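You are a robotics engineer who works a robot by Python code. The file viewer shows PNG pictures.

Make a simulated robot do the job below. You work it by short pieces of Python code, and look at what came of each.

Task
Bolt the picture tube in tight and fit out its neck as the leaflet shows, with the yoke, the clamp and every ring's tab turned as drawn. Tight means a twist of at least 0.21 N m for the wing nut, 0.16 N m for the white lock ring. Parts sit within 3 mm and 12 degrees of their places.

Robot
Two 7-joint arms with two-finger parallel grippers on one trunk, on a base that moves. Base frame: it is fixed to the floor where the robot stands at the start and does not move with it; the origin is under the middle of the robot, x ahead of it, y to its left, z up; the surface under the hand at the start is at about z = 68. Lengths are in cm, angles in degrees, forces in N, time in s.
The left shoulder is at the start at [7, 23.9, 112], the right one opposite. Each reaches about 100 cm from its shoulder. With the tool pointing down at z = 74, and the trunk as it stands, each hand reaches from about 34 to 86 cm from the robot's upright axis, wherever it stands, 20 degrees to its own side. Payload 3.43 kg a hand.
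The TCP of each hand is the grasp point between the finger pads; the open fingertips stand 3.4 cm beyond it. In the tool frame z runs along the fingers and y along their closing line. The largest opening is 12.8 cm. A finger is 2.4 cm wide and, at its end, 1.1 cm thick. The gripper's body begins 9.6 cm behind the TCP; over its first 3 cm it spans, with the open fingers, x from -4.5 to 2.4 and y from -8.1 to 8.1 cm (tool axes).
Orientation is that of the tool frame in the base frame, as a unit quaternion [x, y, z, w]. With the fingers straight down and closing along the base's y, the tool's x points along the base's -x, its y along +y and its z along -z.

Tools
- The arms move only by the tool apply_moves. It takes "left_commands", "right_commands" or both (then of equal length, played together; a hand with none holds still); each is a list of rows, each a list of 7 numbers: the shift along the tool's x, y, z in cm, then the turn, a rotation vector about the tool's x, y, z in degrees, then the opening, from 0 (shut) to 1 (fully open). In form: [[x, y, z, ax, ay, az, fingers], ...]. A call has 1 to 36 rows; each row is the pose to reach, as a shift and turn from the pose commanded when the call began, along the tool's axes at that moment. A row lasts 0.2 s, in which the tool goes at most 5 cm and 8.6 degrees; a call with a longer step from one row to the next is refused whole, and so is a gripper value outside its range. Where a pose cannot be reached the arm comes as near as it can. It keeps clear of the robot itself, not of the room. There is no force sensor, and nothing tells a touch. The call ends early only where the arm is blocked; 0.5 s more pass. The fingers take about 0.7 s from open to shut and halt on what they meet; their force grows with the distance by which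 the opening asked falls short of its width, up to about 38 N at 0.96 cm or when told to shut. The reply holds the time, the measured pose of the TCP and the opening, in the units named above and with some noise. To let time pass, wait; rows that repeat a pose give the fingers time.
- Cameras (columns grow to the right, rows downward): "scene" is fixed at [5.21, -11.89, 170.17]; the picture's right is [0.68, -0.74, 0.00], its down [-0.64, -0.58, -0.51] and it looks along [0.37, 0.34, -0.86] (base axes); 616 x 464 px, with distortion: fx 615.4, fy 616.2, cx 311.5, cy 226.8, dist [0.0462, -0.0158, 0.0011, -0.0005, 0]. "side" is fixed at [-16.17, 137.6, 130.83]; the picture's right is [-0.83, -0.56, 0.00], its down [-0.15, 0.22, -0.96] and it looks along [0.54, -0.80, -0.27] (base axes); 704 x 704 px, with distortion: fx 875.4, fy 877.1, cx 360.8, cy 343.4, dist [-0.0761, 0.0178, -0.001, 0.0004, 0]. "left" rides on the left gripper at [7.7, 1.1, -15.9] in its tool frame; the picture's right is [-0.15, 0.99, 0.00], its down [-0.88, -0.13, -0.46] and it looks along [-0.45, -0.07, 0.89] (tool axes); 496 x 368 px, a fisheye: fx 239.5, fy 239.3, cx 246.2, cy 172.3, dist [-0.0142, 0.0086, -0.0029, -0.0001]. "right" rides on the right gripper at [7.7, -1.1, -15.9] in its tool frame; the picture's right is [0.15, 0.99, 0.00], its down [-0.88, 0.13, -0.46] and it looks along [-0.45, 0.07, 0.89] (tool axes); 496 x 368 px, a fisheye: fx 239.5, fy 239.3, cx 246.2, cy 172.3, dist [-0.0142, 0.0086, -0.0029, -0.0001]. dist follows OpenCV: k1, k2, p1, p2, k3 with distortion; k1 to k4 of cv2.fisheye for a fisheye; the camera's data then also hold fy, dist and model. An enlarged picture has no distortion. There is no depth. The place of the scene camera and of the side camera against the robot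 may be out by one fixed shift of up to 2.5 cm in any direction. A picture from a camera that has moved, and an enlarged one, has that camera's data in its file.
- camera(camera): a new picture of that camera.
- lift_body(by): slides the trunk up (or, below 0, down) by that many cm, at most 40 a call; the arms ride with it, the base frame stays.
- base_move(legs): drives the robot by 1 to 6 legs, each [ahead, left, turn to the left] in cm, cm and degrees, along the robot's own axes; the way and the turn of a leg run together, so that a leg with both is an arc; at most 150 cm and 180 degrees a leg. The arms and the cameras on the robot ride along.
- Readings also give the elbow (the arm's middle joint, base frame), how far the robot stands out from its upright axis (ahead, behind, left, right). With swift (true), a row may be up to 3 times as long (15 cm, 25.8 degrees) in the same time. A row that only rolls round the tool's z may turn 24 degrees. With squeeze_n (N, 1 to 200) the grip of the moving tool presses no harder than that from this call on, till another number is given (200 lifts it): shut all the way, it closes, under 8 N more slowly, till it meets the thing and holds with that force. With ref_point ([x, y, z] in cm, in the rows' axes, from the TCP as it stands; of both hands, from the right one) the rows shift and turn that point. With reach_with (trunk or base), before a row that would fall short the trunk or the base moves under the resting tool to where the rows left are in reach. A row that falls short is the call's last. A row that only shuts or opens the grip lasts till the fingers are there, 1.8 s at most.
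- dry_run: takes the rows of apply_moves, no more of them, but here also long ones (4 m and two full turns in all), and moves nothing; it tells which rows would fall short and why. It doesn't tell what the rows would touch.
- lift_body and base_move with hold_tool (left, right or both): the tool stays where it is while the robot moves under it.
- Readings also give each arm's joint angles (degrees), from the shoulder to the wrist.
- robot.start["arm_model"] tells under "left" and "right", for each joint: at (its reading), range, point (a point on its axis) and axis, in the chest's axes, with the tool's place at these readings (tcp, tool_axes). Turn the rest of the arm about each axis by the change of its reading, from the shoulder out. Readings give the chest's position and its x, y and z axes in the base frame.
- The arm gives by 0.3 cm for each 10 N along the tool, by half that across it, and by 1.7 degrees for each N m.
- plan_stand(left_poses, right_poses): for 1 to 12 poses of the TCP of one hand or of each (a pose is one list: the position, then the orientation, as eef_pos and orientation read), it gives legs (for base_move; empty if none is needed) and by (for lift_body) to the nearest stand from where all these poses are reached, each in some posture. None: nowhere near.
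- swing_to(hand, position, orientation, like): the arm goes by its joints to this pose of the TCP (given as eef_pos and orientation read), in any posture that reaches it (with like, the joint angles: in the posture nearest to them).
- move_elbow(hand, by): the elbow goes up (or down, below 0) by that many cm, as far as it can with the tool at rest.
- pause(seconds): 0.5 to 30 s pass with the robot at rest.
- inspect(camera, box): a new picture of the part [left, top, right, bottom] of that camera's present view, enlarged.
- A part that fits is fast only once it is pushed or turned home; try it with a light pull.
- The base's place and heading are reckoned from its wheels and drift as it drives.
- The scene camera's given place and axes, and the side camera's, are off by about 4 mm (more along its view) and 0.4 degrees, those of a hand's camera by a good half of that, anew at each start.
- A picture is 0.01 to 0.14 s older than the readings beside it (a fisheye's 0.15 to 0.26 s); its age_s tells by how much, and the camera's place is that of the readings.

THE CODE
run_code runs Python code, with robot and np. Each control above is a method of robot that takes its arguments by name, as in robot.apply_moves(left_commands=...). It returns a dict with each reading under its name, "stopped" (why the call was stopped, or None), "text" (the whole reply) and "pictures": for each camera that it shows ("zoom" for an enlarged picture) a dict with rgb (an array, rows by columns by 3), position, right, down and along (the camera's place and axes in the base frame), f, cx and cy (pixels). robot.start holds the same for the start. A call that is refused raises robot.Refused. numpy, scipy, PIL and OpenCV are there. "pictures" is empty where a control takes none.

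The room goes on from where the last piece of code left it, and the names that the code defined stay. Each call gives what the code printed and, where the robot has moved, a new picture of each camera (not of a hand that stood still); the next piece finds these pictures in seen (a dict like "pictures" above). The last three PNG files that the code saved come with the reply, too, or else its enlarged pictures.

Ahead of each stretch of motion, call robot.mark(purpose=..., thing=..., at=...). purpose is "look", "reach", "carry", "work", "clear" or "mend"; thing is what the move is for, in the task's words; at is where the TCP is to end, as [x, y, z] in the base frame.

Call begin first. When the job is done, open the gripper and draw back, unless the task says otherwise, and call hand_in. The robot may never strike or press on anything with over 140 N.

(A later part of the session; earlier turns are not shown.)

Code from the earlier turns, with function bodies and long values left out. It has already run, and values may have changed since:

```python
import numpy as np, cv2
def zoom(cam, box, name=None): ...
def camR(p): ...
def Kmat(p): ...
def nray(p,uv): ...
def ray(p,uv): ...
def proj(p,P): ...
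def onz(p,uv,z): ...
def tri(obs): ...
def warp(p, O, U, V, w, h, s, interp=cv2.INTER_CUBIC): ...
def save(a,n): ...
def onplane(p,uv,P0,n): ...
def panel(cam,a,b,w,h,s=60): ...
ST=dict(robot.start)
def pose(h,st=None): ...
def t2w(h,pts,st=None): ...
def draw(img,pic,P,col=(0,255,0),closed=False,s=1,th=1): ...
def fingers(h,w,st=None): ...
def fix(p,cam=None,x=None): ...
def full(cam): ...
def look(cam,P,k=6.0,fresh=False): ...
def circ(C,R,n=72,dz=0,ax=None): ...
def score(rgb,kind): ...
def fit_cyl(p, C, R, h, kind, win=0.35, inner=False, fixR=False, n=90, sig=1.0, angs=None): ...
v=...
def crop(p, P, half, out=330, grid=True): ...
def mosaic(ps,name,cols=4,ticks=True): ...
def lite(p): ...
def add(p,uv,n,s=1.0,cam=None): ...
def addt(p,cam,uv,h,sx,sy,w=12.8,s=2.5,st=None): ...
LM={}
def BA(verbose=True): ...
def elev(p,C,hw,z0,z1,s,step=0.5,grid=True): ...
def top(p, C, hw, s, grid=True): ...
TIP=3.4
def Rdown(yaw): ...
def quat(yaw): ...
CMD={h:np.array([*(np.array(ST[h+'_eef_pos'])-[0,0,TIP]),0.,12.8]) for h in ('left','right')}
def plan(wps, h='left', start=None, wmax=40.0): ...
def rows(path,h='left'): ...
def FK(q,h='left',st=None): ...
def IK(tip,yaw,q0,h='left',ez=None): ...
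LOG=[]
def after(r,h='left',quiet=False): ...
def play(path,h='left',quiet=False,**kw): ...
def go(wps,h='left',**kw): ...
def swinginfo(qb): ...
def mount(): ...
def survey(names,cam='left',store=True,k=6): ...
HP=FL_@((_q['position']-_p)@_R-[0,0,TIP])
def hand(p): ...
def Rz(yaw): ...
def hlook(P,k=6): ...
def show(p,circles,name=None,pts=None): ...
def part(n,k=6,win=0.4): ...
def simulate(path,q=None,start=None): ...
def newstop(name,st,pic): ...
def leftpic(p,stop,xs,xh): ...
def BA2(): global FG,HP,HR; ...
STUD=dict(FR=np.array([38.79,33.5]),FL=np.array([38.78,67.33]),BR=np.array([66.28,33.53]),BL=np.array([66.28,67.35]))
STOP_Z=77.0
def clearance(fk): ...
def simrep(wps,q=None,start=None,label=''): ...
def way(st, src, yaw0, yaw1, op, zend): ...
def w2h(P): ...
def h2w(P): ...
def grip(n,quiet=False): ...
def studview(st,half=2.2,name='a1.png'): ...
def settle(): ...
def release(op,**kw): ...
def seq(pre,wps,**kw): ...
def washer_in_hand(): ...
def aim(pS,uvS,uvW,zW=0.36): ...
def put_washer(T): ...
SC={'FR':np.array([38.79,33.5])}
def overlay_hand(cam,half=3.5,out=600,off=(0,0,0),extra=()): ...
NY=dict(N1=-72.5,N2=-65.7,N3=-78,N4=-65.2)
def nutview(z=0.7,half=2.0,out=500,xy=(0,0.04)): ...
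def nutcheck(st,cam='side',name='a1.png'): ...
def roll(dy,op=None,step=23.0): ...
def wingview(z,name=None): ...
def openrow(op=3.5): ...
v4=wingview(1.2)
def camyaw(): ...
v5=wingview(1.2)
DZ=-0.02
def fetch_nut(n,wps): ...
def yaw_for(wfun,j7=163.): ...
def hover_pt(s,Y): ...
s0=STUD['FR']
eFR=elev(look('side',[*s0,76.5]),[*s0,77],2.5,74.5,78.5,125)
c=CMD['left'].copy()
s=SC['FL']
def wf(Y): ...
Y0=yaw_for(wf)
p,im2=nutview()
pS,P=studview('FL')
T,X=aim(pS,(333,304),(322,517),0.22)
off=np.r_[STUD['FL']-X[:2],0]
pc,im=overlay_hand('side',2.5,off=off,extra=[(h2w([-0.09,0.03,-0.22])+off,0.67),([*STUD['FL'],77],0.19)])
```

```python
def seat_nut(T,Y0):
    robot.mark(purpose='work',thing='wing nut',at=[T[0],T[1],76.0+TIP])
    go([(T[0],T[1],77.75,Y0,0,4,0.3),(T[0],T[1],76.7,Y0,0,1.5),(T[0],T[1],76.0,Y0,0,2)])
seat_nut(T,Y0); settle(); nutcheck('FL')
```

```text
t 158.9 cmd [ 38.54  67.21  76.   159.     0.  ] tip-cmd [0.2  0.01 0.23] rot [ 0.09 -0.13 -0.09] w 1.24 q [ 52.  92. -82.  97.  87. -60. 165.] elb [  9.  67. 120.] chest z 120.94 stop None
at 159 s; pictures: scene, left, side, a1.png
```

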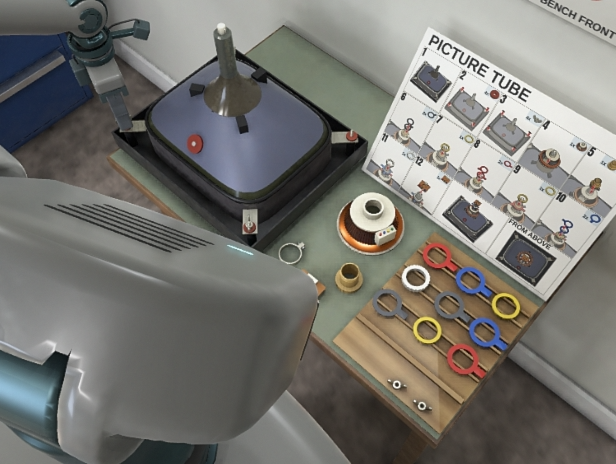

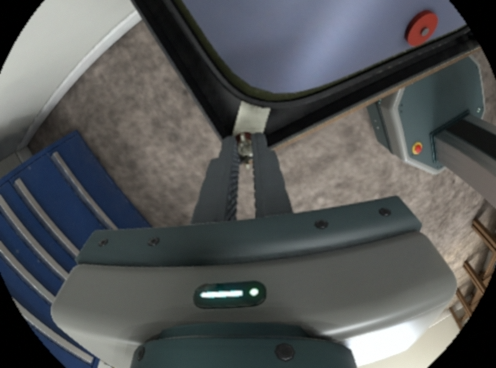

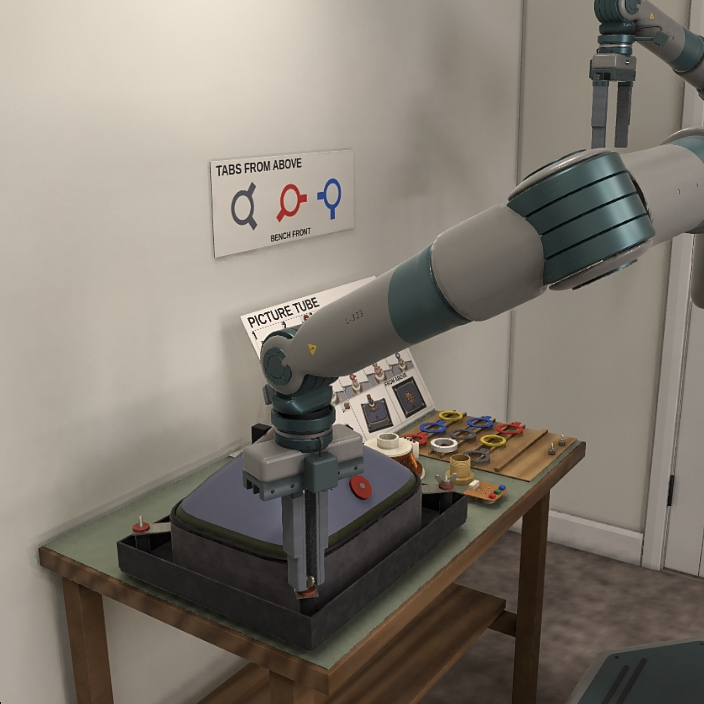

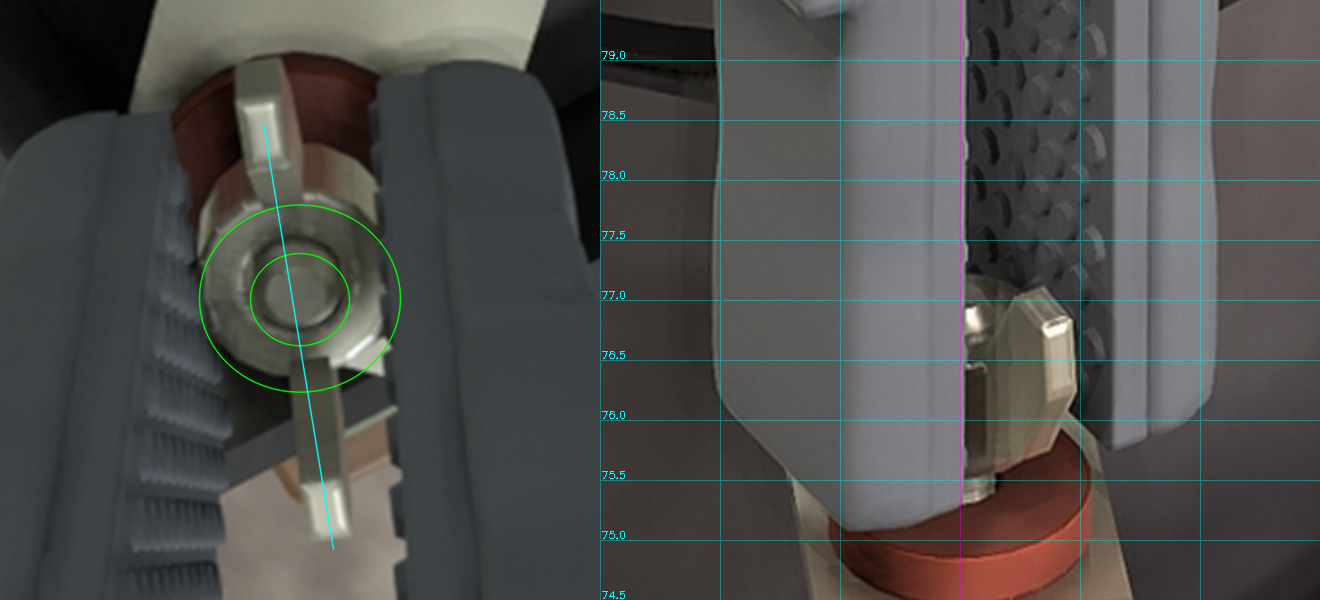

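```python
def stroke(dy,check=True,quiet=False):
    path=roll(dy); sim=simulate(path); cl=min(clearance(x[1]) for x in sim); assert cl>3,cl
    t=robot.dry_run(left_commands=rows(path))['text']; assert 'every row' in t,t
    return play(path,quiet=quiet)
def centre_view(name='a1.png'):
    z=STOP_Z-CMD['left'][2]-DZ; P=np.array([0,0,z]); im=top(hlook(P),P,2,150); save(im,name); return im
c=CMD['left'].copy(); c[:2]=(T+X[:2])/2; c[2]=75.92; play([c],quiet=True)
stroke(-331); v1=wingview(1.2); openrow(3.9); stroke(332); settle()
im=centre_view(); 
save(np.hstack([np.vstack([v1,np.zeros((200,400,3),np.uint8)]),elev(look('side',[*STUD['FL'],76.5]),[*STUD['FL'],77],2,75,78,200,step=0.25)]),'a2.png')
```

```text
t 163.5 cmd [  38.59   67.17   75.92 -172.      0.  ] tip-cmd [0.32 0.13 0.1 ] rot [ 0.25 -0.33  0.15] w 1.18 q [  41.   92.  -71.   97.   87.  -60. -166.] elb [  9.  67. 120.] chest z 120.96 stop None
t 168.1 cmd [ 38.59  67.17  75.92 160.     3.9 ] tip-cmd [0.14 0.05 0.01] rot [-0.21  0.15  0.08] w 3.94 q [ 33.  91. -63.  96.  88. -60. 166.] elb [  9.  67. 120.] chest z 120.87 stop None
at 169 s; pictures: scene, left, side, a1.png, a2.png
```

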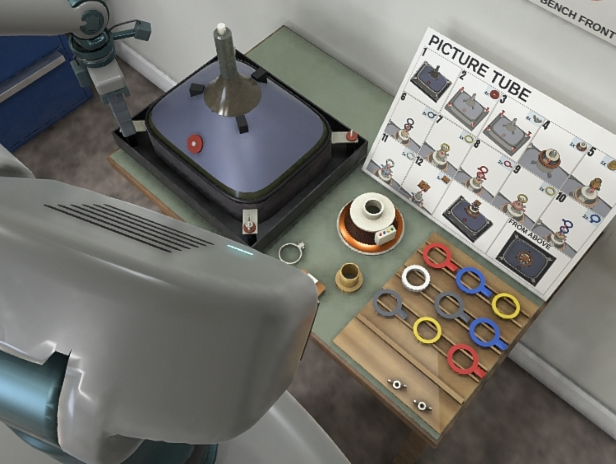

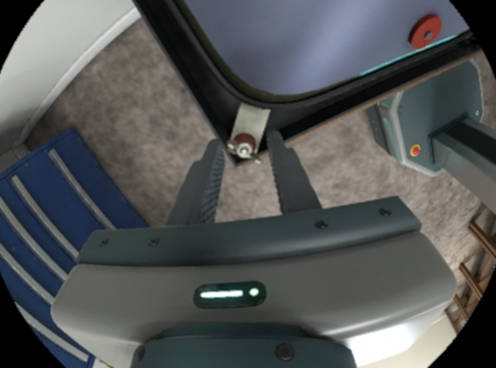

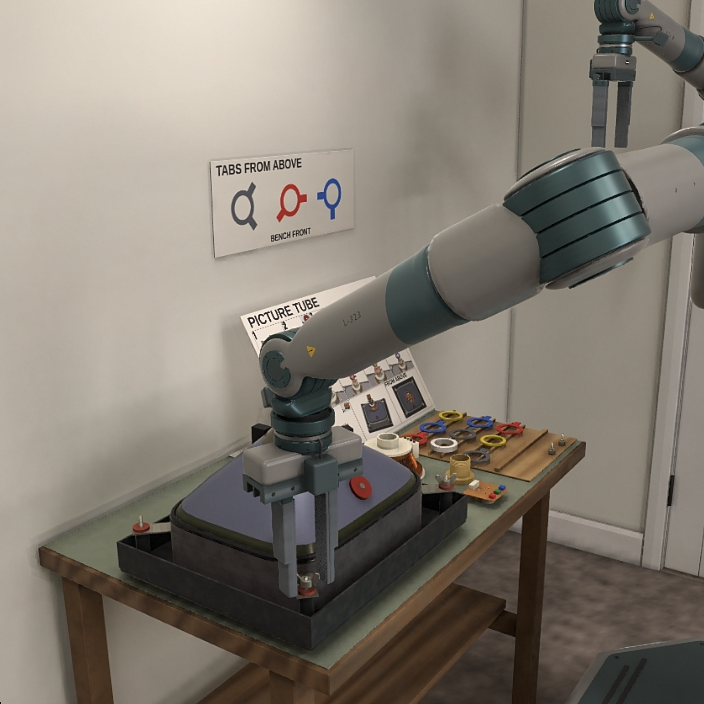

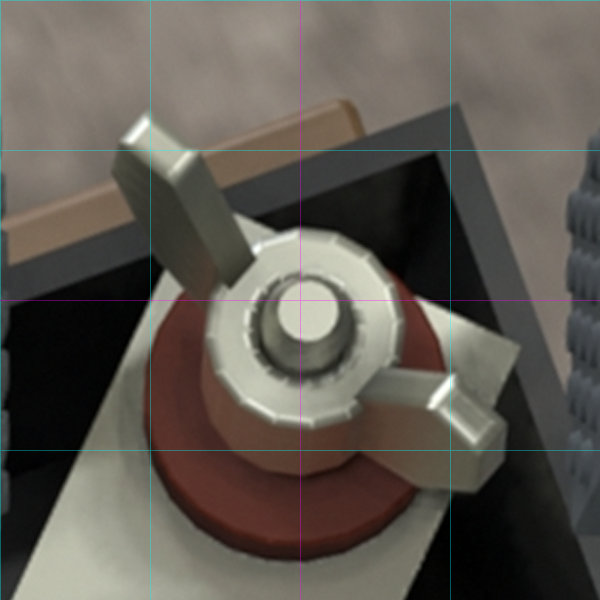

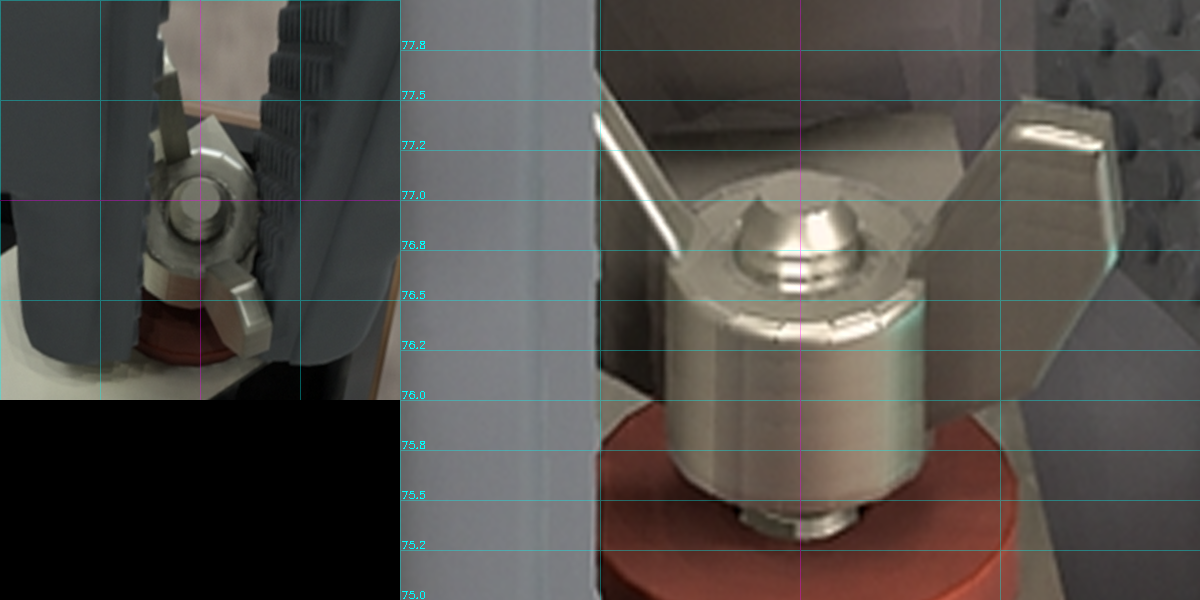

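```python
def lag(): return (LOG[-1][3][2]+camyaw()[2])/2
def tighten(room,step=24.):
    # turn on in short steps until the wrist lags and the jaws give; True when tight
    while room>3:
        L=lag(); w=ST['left_width']
        d=min(room,step if L<0.45 else 12.); c=CMD['left'].copy(); c[3]-=d; play([c],quiet=True); room-=d
        L=lag(); print('  yaw %.0f lag %.2f w %.2f'%(c[3],L,ST['left_width']))
        if L>0.9 or ST['left_width']>1.42: return True
    return False
def close_at(dxy=(0,0),dz=0):
    c=CMD['left'].copy(); c[:2]+=dxy; c[2]+=dz; c[4]=0; return play([c],squeeze_n=16)
close_at((0.09,0.05),-0.07); stroke(-332)
openrow(3.9); stroke(332,quiet=True); grip(16); stroke(-332); print(lag())
openrow(3.9); stroke(332,quiet=True); settle()
save(elev(look('side',[*STUD['FL'],76.5]),[*STUD['FL'],77],2,75,78,200,step=0.25),'a2.png'); im=centre_view()
```

```text
t 170.1 cmd [ 38.68  67.22  75.85 160.     0.  ] tip-cmd [ 0.13 -0.04 -0.17] rot [-0.09  0.13 -0.04] w 1.25 q [ 33.  91. -63.  96.  88. -60. 166.] elb [ 10.  67. 120.] chest z 120.87 stop None
t 173.8 cmd [  38.68   67.22   75.85 -172.      0.  ] tip-cmd [ 0.06  0.03 -0.17] rot [0.11 0.01 0.02] w 1.2 q [  26.   91.  -57.   96.   88.  -59. -166.] elb [  9.  67. 120.] chest z 120.85 stop None
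t 180.3 cmd [ 38.68  67.22  75.85 160.     0.  ] tip-cmd [ 0.09 -0.04 -0.04] rot [ 0.11 -0.02 -0.04] w 1.24 q [ 22.  92. -52.  96.  88. -59. 166.] elb [  9.  67. 121.] chest z 120.83 stop None
t 183.9 cmd [  38.68   67.22   75.85 -172.      0.  ] tip-cmd [ 0.16 -0.02 -0.12] rot [-0.12  0.11 -0.2 ] w 1.23 q [  17.   92.  -48.   96.   88.  -59. -166.] elb [  9.  67. 120.] chest z 120.84 stop None
-0.17240076327159023
at 189 s; pictures: scene, side, a2.png, a1.png
```

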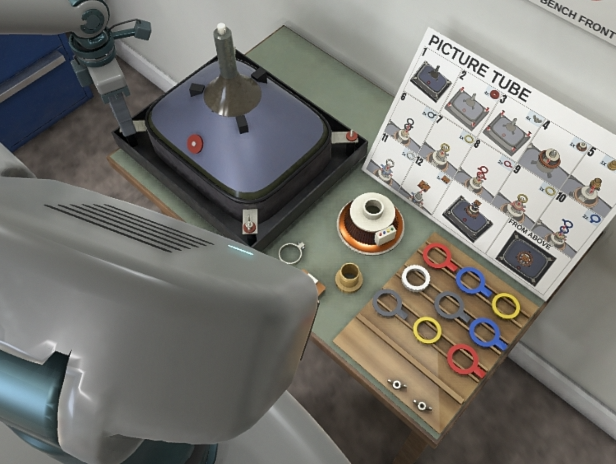

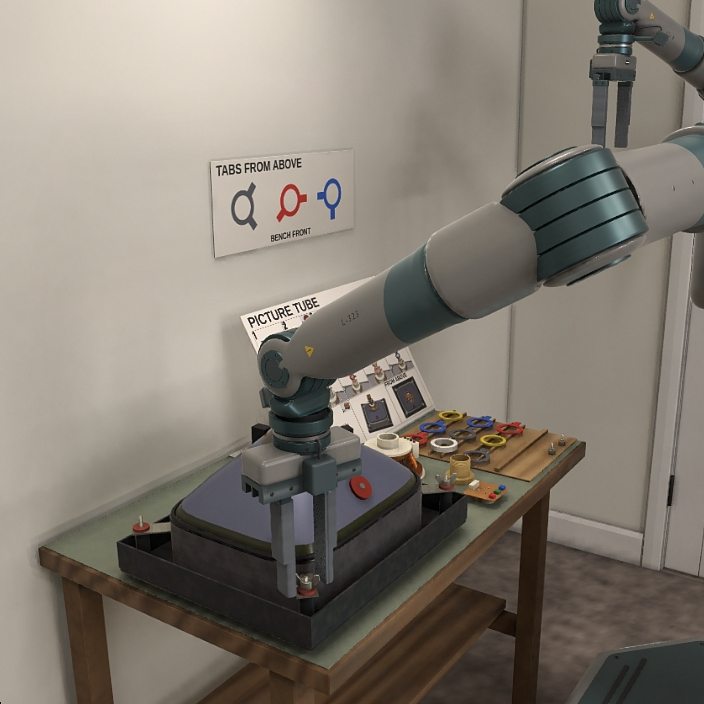

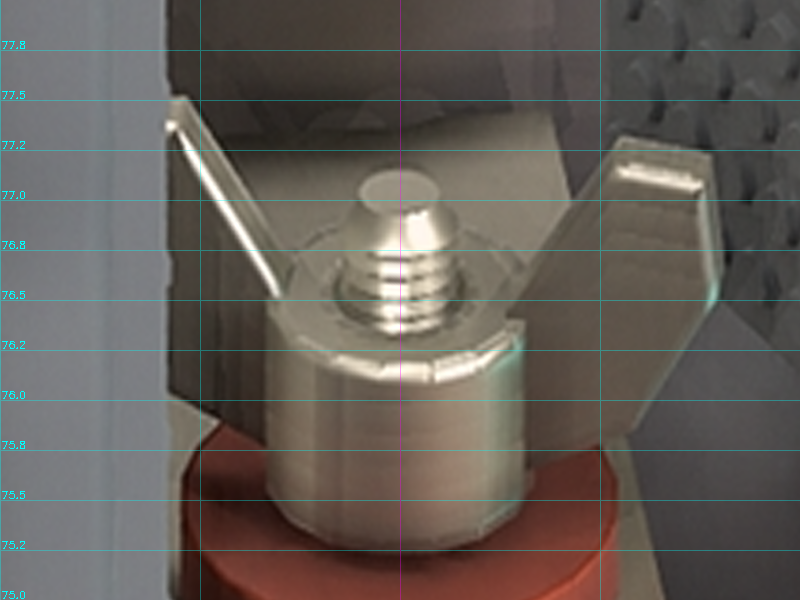

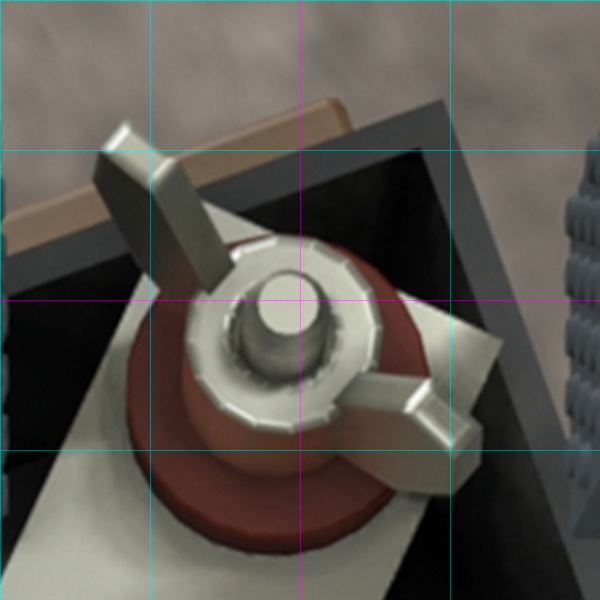

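```python
grip(16); stroke(-260); print(lag())
ok=tighten(72,36)
if not ok:
    openrow(3.9); stroke(183,quiet=True); grip(16); ok=tighten(180)
print(ok)
v=wingview(1.2); save(np.hstack([np.vstack([v,np.zeros((200,400,3),np.uint8)]),elev(look('side',[*STUD['FL'],76.5]),[*STUD['FL'],77],2,75,78,200,step=0.25)]),'a2.png'); print(ST['left_joint angles'])
```

```text
t 190.7 cmd [ 38.68  67.22  75.85 160.     0.  ] tip-cmd [ 0.05  0.04 -0.01] rot [-0.07  0.25  0.08] w 1.2 q [ 15.  92. -46.  96.  88. -59. 166.] elb [  9.  67. 120.] chest z 120.83 stop None
t 193.9 cmd [  38.68   67.22   75.85 -100.      0.  ] tip-cmd [ 0.03 -0.12 -0.2 ] rot [-0.25 -0.06 -0.39] w 1.2 q [ 13.  92. -44.  96.  88. -59. -95.] elb [  9.  67. 120.] chest z 120.83 stop None
-0.3610897349136133
Traceback (most recent call last):
  File "code64", line 3, in <module>
    ok=tighten(72,36)
  File "code63", line 7, in tighten
    d=min(room,step if L<0.45 else 12.); c=CMD['left'].copy(); c[3]-=d; play([c],quiet=True); room-=d
                                                                        ~~~~^^^^^^^^^^^^^^^^
  File "code23", line 16, in play
    r=robot.apply_moves(**{h+'_commands':rows(seg,h)},**kw); CMD[h]=seg[-1].copy(); after(r,h,quiet)
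Refused: row 1 steps farther than a row can; nothing moved
at 194 s; pictures: scene, left, side
```

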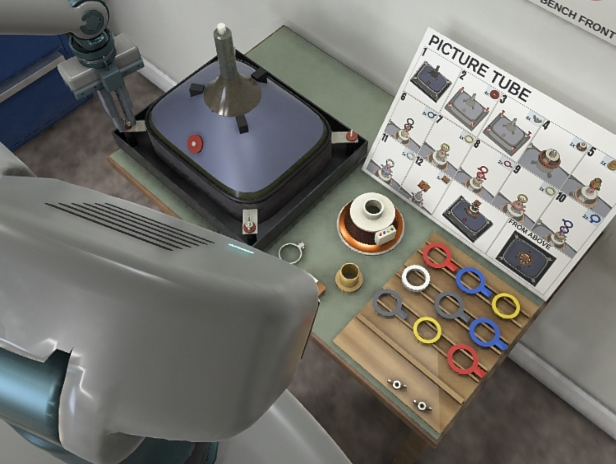

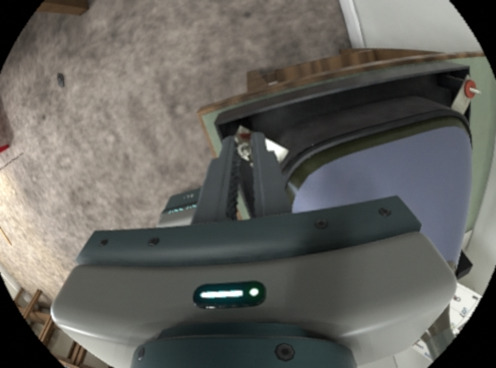

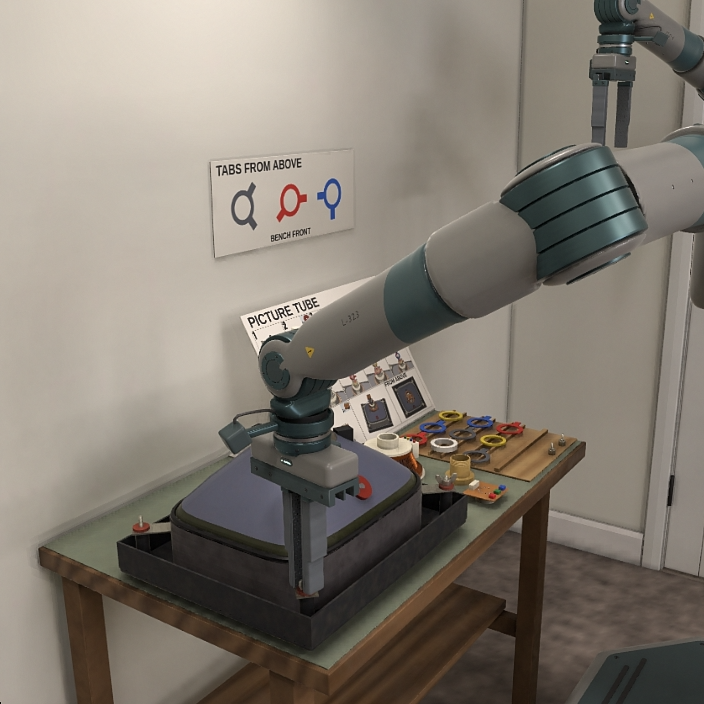

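```python
def tighten(room,step=24.):
    while room>3:
        L=lag(); d=min(room,step if L<0.35 else 12.); c=CMD['left'].copy(); n=int(np.ceil(d/23.5))
        play([[c[0],c[1],c[2],c[3]-d*(i+1)/n,0] for i in range(n)],quiet=True); room-=d
        L=lag(); print('  yaw %.0f lag %.2f w %.2f'%(CMD['left'][3],L,ST['left_width']))
        if L>0.85 or ST['left_width']>1.4: return True
    return False
ok=tighten(72,36)
if not ok:
    openrow(3.9); stroke(183,quiet=True); grip(16); ok=tighten(180,23)
print(ok)
v=wingview(1.2); save(np.hstack([np.vstack([v,np.zeros((200,400,3),np.uint8)]),elev(look('side',[*STUD['FL'],76.5]),[*STUD['FL'],77],2,75,78,200,step=0.25)]),'a2.png'); print(ST['left_joint angles'])
```

```text
yaw -136 lag -0.00 w 1.20
  yaw -172 lag -0.17 w 1.20
t 200.8 cmd [38.68 67.22 75.85 11.    0.  ] tip-cmd [ 0.26 -0.02 -0.13] rot [-0.09 -0.24  0.02] w 1.24 q [ 11.  92. -43.  96.  88. -58.  17.] elb [ 10.  67. 120.] chest z 120.83 stop None
  yaw -12 lag 0.15 w 1.23
  yaw -35 lag 0.03 w 1.24
  yaw -58 lag 0.41 w 1.25
  yaw -70 lag 0.50 w 1.26
  yaw -82 lag 1.23 w 1.26
True
[11.2, 91.4, -41.9, 95.9, 88.2, -59.3, -75.1]
at 204 s; pictures: scene, left, side, a2.png
```

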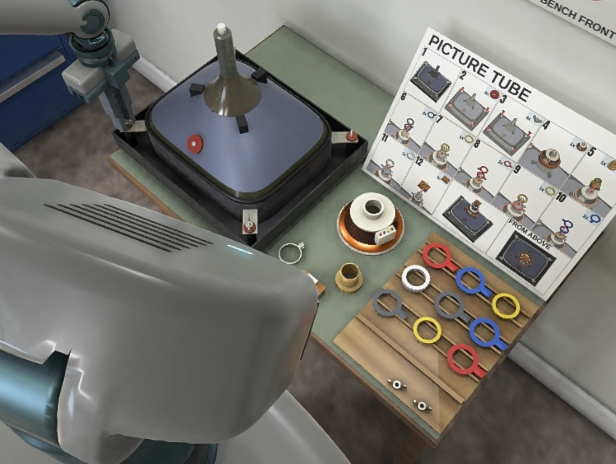

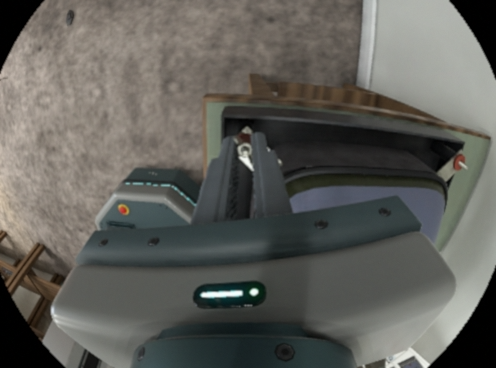

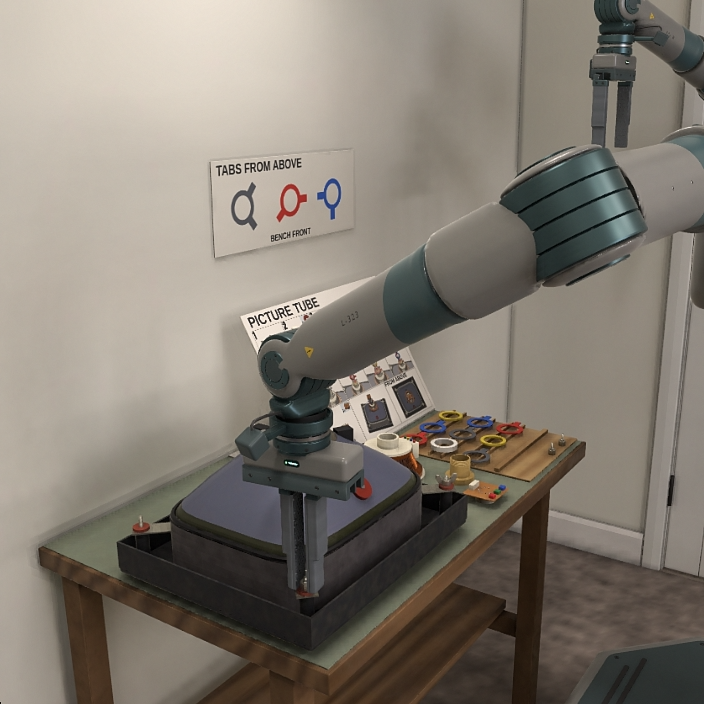

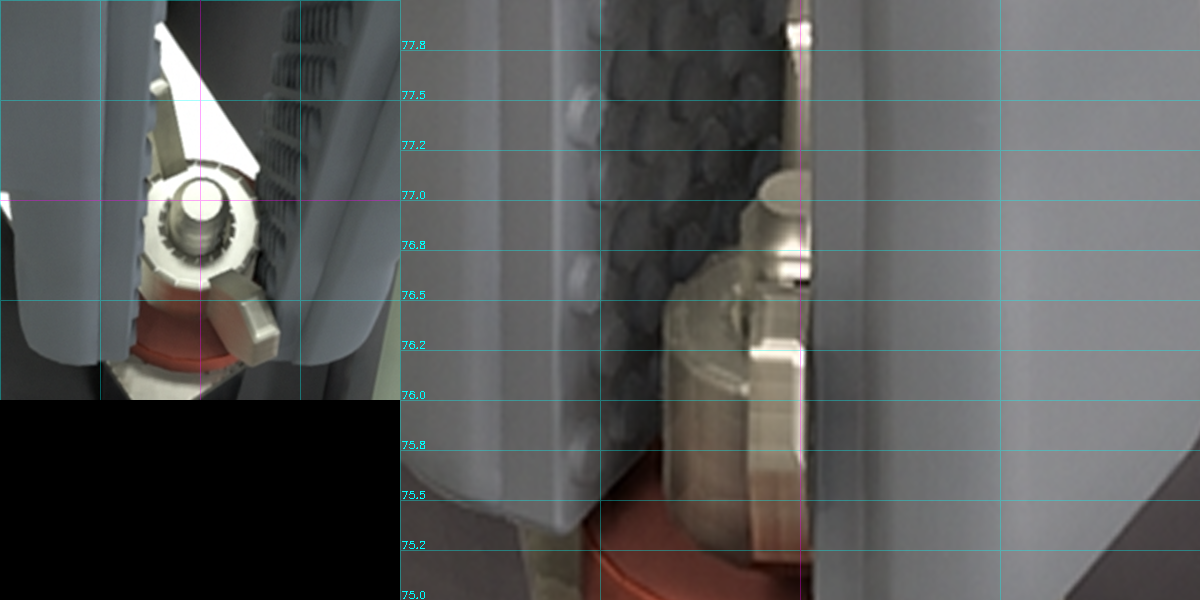

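```python
c=CMD['left'].copy(); N=LM['N2']; y=NY['N2']
w=[(c[0],c[1],83,c[3],3.0,12,2.5),(36.8,32,84,-75,2.3,22,8),(N[0],N[1],78,y,2.3,22,4),(N[0],N[1],71,y,2.3,12),(N[0],N[1],68.62,y,2.3,5)]
path=plan(w); sim=simulate(path)
for a,b in list(zip(path,sim))[::2]: print(a[:3],np.round(b[0]),np.round(b[1][2][3]),round(clearance(b[1]),1),round(np.linalg.norm(b[1][0]-a[:3]-[0,0,TIP]),2))
print(robot.dry_run(left_commands=rows(path))['text'])
```

```text
[38.68 67.22 76.78] [ 12.  92. -42.  96.  89. -60. -76.] [  9.  67. 121.] 15.3 0.0
[38.67 67.1  81.48] [ 13.  96. -40.  99.  92. -62. -76.] [  9.  67. 124.] 15.3 0.0
[38.29 59.92 83.21] [ 13.  97. -38. 112.  88. -65. -62.] [  9.  67. 125.] 11.0 0.0
[37.83 51.33 83.45] [ 14.  91. -34. 124.  80. -73. -44.] [ 10.  67. 121.] 8.7 0.0
[37.37 42.73 83.7 ] [ 19.  79. -32. 133.  74. -88. -29.] [ 13.  66. 113.] 11.0 0.0
[36.95 34.13 83.72] [  27.   64.  -36.  140.   70. -104.  -14.] [ 19.  62. 104.] 16.4 0.0
[36.7  25.57 82.86] [  35.   50.  -47.  142.   67. -112.    1.] [26. 55. 98.] 15.1 0.26
[36.56 17.09 81.38] [  45.   39.  -63.  141.   64. -112.   17.] [33. 49. 97.] 13.0 0.0
[36.43  8.61 79.89] [  49.   27.  -73.  135.   61. -112.   28.] [37. 40. 96.] 11.1 0.0
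[36.3   0.27 78.26] [  49.   15.  -76.  127.   57. -113.   34.] [39. 32. 94.] 15.8 0.0
[36.26 -2.15 73.56] [  46.   13.  -80.  121.   51. -108.   32.] [38. 31. 92.] 17.7 0.0
[36.26 -2.15 70.32] [  44.   14.  -83.  118.   48. -105.   29.] [37. 31. 91.] 17.9 0.0
[36.26 -2.15 68.62] [  44.   14.  -84.  116.   46. -103.   28.] [36. 31. 90.] 18.1 0.0
every row is in reach
at 204 s; pictures: scene, side
```

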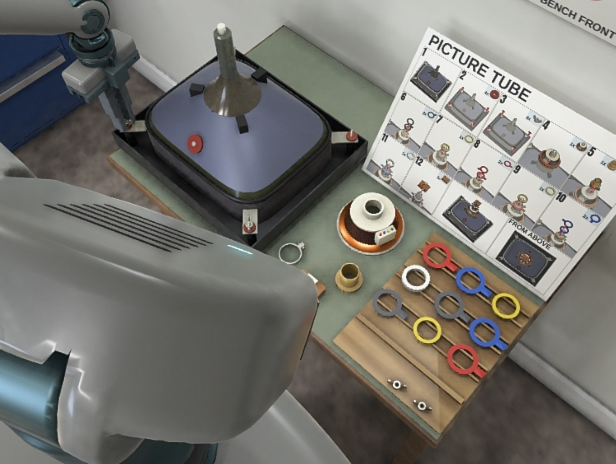

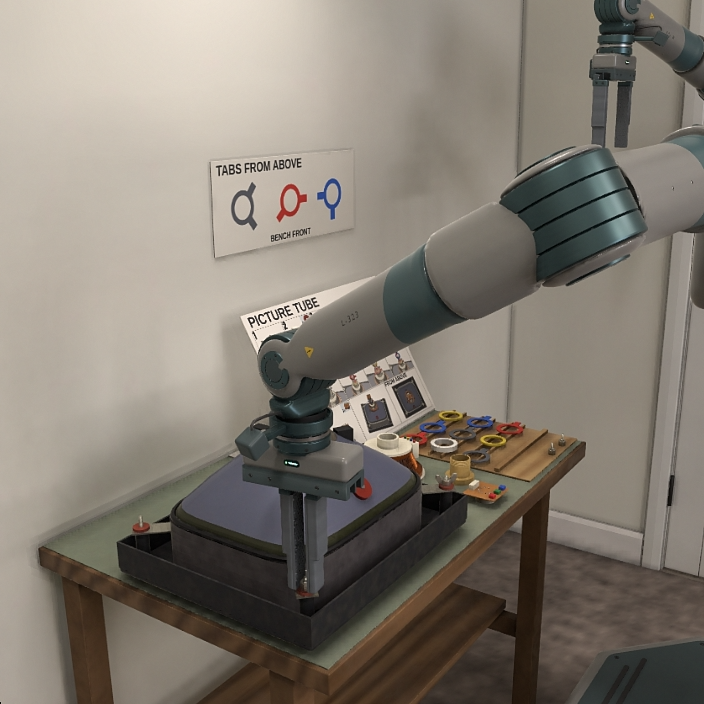

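```python
robot.mark(purpose='clear',thing='wing nut',at=[c[0],c[1],83+TIP])
openrow(3.0)
robot.mark(purpose='reach',thing='wing nut',at=[N[0],N[1],68.62+TIP])
seq([],[(c[0],c[1],82.5,c[3],3.0,12,2.5),(37.3,32,82.5,-75,2.3,22,8),(N[0],N[1],77,y,2.3,22,3),(N[0],N[1],72,y,2.3,12)])
after(robot.move_elbow(hand='left',by=float(116-ST['left_elbow'][2])))
go([(N[0],N[1],68.62,y,2.3,6)]); grip(20)
p,im=nutview(); s0=STUD['FL']; save(np.hstack([im,elev(look('side',[*s0,76.5]),[*s0,77],2.5,74.5,78.5,125)]),'a2.png')
c=CMD['left'].copy(); s=SC['BR']
def wf(Y):
    hv=hover_pt(s,Y); y=c[3]
    return [(c[0],c[1],76,y+8,0,10,3),(hv[0]-5,hv[1]-5,83,y+0.8*(Y-y),0,22,4),(hv[0],hv[1],81,Y-5,0,22,1),(hv[0],hv[1],78.4,Y,0,8)]
Y0=yaw_for(wf); print(Y0); q,e=simrep(wf(Y0)+[(s[0],s[1],75.8,Y0,0,5)])
for k in range(2):
    for dy in (-332,332):
        pth=[[*e[:3],e[3]+dy*t,0] for t in np.linspace(0,1,16)[1:]]; sim=simulate(pth,q,e); q=sim[-1][0]; e=np.array(pth[-1]); print(np.round(q),round(min(clearance(x[1]) for x in sim),1))
```

```text
rows 22 clear 8.3 err 0.00 q [  45.   13.  -81.  119.   49. -107.   30.]
t 210.5 cmd [ 36.26  -2.15  72.   -65.7    2.3 ] tip-cmd [ 0.2  -0.02 -0.31] rot [ 0.07 -0.32 -0.12] w 2.42 q [ 58.  14. -96. 120.  57. -94.  40.] elb [43. 31. 98.] chest z 120.74 stop None
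t 212.3 cmd [ 36.26  -2.15  72.   -65.7    2.3 ] tip-cmd [ 0.2   0.02 -0.31] rot [ 0.03 -0.16 -0.12] w 2.42 q [  86.    4. -125.  120.   66.  -62.   58.] elb [ 50.  24. 116.] chest z 120.78 stop None
t 213.5 cmd [ 36.26  -2.15  68.62 -65.7    2.3 ] tip-cmd [-0.04 -0.13 -0.01] rot [ 0.    0.   -0.22] w 2.42 q [  82.    3. -128.  117.   63.  -61.   58.] elb [ 49.  23. 114.] chest z 120.99 stop None
t 214.5 cmd [ 36.26  -2.15  68.62 -65.7    0.  ] tip-cmd [-0.02 -0.12 -0.03] rot [ 0.25 -0.03 -0.06] w 1.27 q [  82.    3. -128.  116.   63.  -61.   58.] elb [ 49.  23. 114.] chest z 120.99 stop None
124
 rows 31 min clear 6.1 end 6.1 err 0.00 q [  87.   42. -114.   81.   92.  -63.  163.] elb [ 41.  50. 118.] maxJ2 46
[  85.   42. -112.   81.   91.  -65. -169.] 5.7
[  87.   42. -114.   81.   92.  -63.  163.] 5.7
[  85.   42. -112.   81.   91.  -65. -169.] 5.7
[  87.   42. -114.   81.   92.  -63.  163.] 5.7
at 215 s; pictures: scene, left, side, a2.png
```

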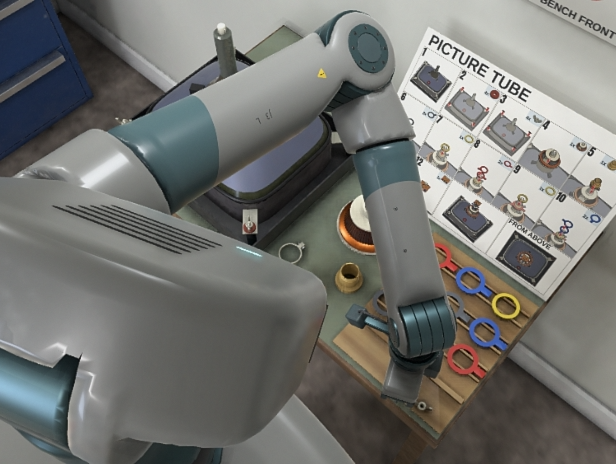

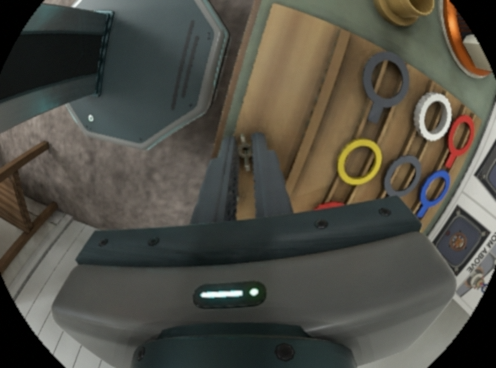

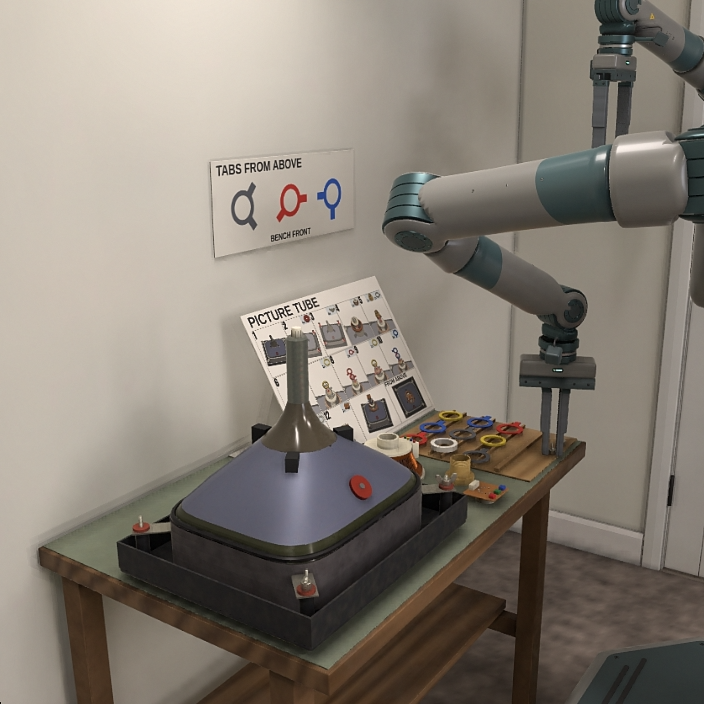

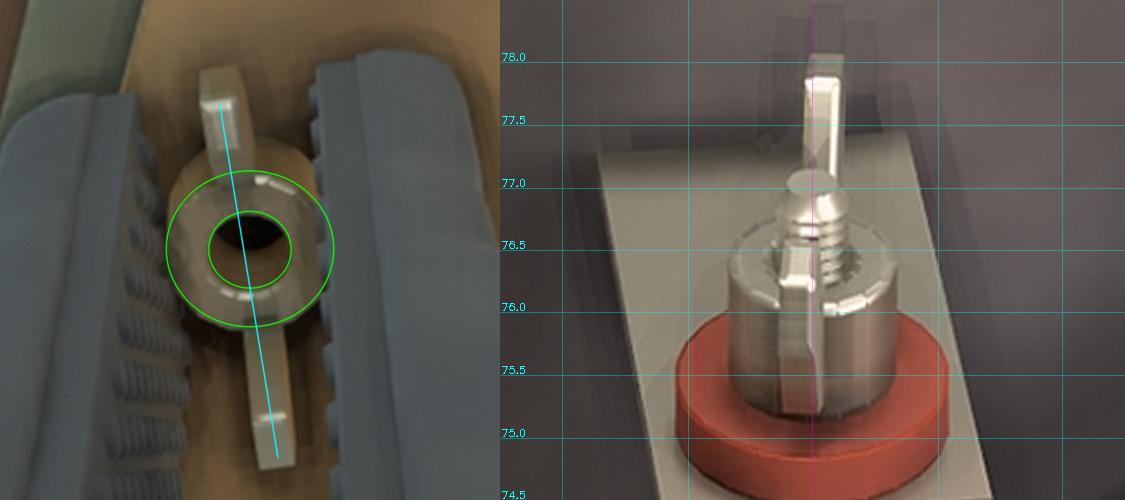

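```python
Y0=122
robot.mark(purpose='carry',thing='wing nut',at=[s[0],s[1],77+TIP])
seq([],wf(Y0)); settle()
pS,P=studview('BR'); print(P)
```

```text
rows 28 clear 7.2 err 0.00 q [  89.   44. -114.   84.   93.  -65.  161.]
t 220.7 cmd [ 65.66  34.33  78.4  122.     0.  ] tip-cmd [ 0.16  0.07 -0.16] rot [ 0.04 -0.16  0.  ] w 1.27 q [  89.   44. -114.   85.   91.  -66.  162.] elb [ 40.  52. 119.] chest z 121.09 stop None
[-1.01 -0.11 -1.38]
at 221 s; pictures: scene, left, side, a1.png
```

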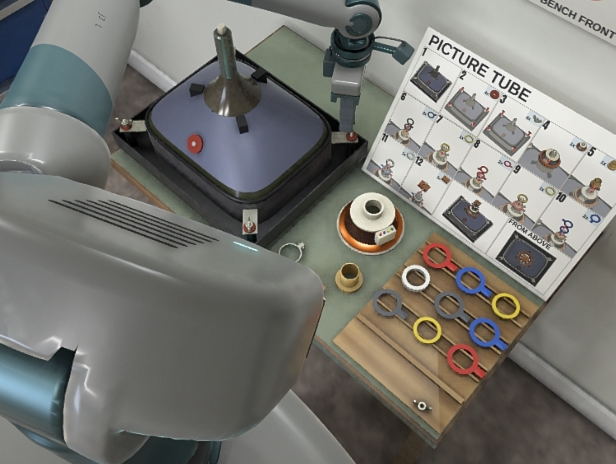

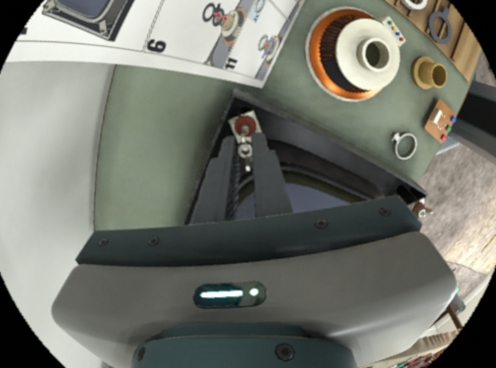

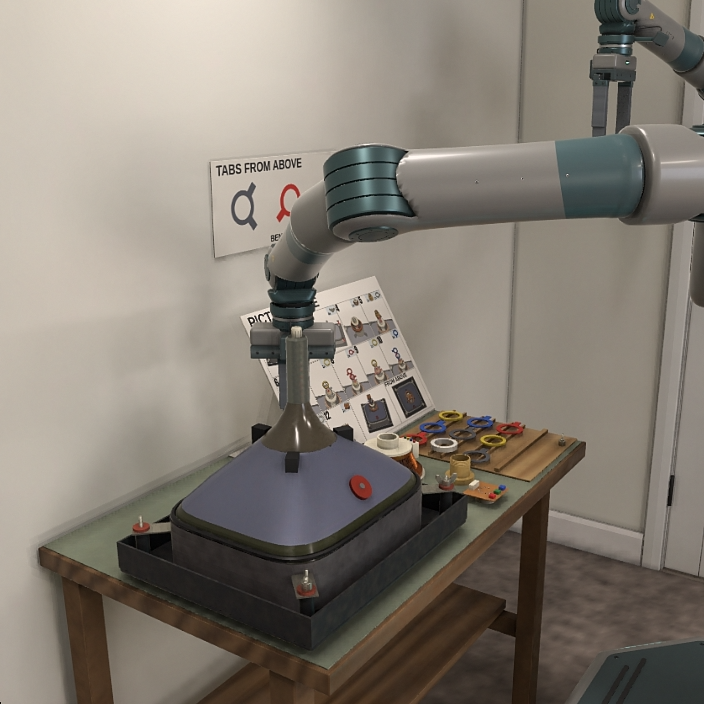

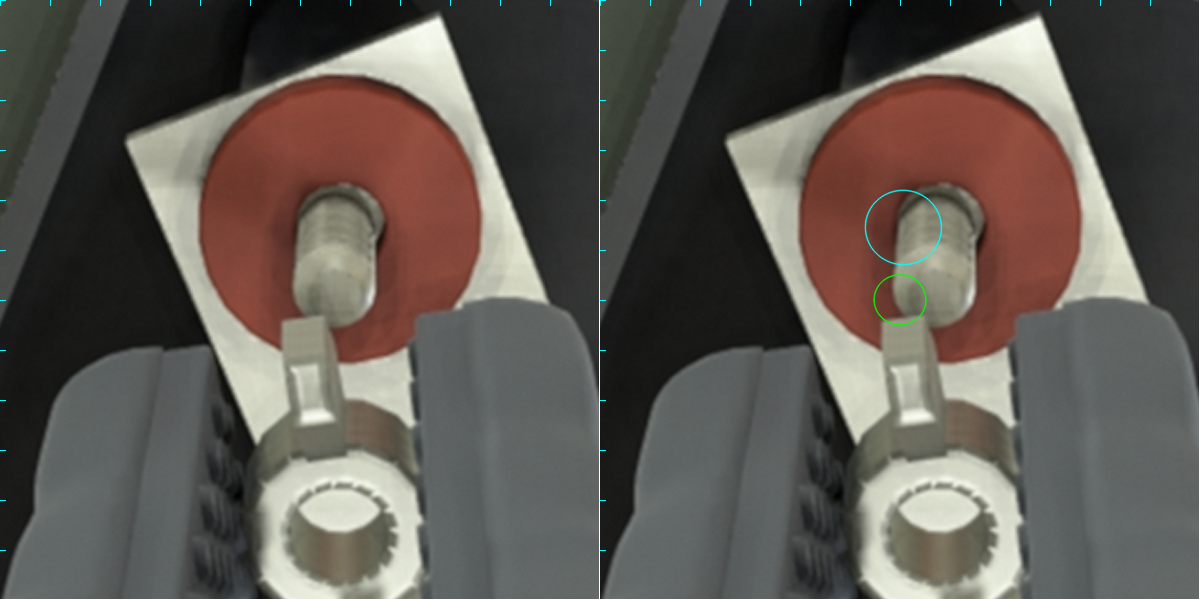

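```python
def washer_depth(st):
    P=w2h([*STUD[st],75.34]); p=hlook(P); f=fit_cyl(p,P,1.096,0.4,'red',win=0.4)
    dz=(HP[2]-P[2])*(1-1.096/f['R']); print('washer R %.3f inl %d -> hand lower by %.2f'%(f['R'],f['inl'],dz)); return dz
washer_depth('BR')
T,X=aim(pS,(334,297),(338,510),0.22)
off=np.r_[STUD['BR']-X[:2],0]; print(off)
pc,im=overlay_hand('scene',2.5,off=off,extra=[(h2w([0.03,0.03,-0.22])+off,0.67),([*STUD['BR'],77],0.19)]); mosaic([pc,im],'a1.png')
```

```text
washer R 1.083 inl 79 -> hand lower by -0.28
stud in hand [-0.99  0.15 -1.38] part [0.04 0.02 0.22] stud as cmd [66.06 33.41 77.  ] T [66.1  33.39]
[0.22 0.12 0.  ]
at 221 s; pictures: a1.png
```

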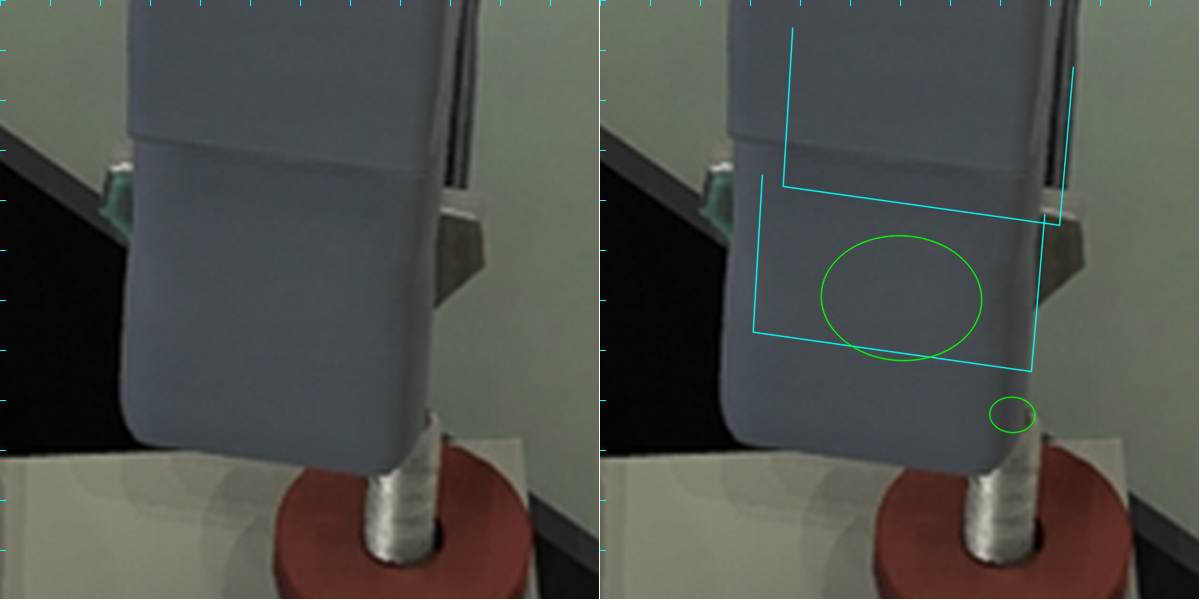

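```python
for dzh in (0,0.2):
    Sh=onz(pS,(334,297),-1.38+dzh); o3=np.r_[STUD['BR'],77]-h2w(Sh)
    print(dzh,Sh,o3,[proj(pc,h2w([0.04+sg*1.57,0.02,z])+o3) for sg in (1,-1) for z in (0.75,1.25)], proj(pc,[*STUD['BR'],75.54]))
```

```text
0 [-0.99  0.15 -1.38] [ 0.22  0.12 -0.  ] [array([118.52, 194.31]), array([120.67, 154.76]), array([492.78, 246.92]), array([496.35, 207.46])] [402.63 524.36]
0.2 [-1.05  0.16 -1.18] [ 0.2   0.18 -0.2 ] [array([110.45, 208.06]), array([112.57, 168.62]), array([484.1 , 260.62]), array([487.63, 221.27])] [402.63 524.36]
at 221 s; pictures: none, as the robot has not moved
```

```python
DZ=-0.22
T,X=aim(pS,(334,297),(338,510),0.22)
def seat_nut(T,Y0):
    robot.mark(purpose='work',thing='wing nut',at=[T[0],T[1],76.0+TIP])
    go([(T[0],T[1],77.73-DZ,Y0,0,4,0.3),(T[0],T[1],76.68-DZ,Y0,0,1.5),(T[0],T[1],75.95-DZ,Y0,0,2)])
seat_nut(T,Y0); settle(); nutcheck('BR','scene')
```

```text
stud in hand [-1.05  0.16 -1.18] part [0.04 0.02 0.22] stud as cmd [66.08 33.35 77.  ] T [66.12 33.33]
t 222.9 cmd [ 66.12  33.33  76.17 122.     0.  ] tip-cmd [-0.03  0.14  0.02] rot [-0.11 -0.2   0.1 ] w 1.27 q [  88.   42. -115.   83.   92.  -63.  163.] elb [ 40.  51. 118.] chest z 120.65 stop None
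at 223 s; pictures: scene, left, side, a1.png
```

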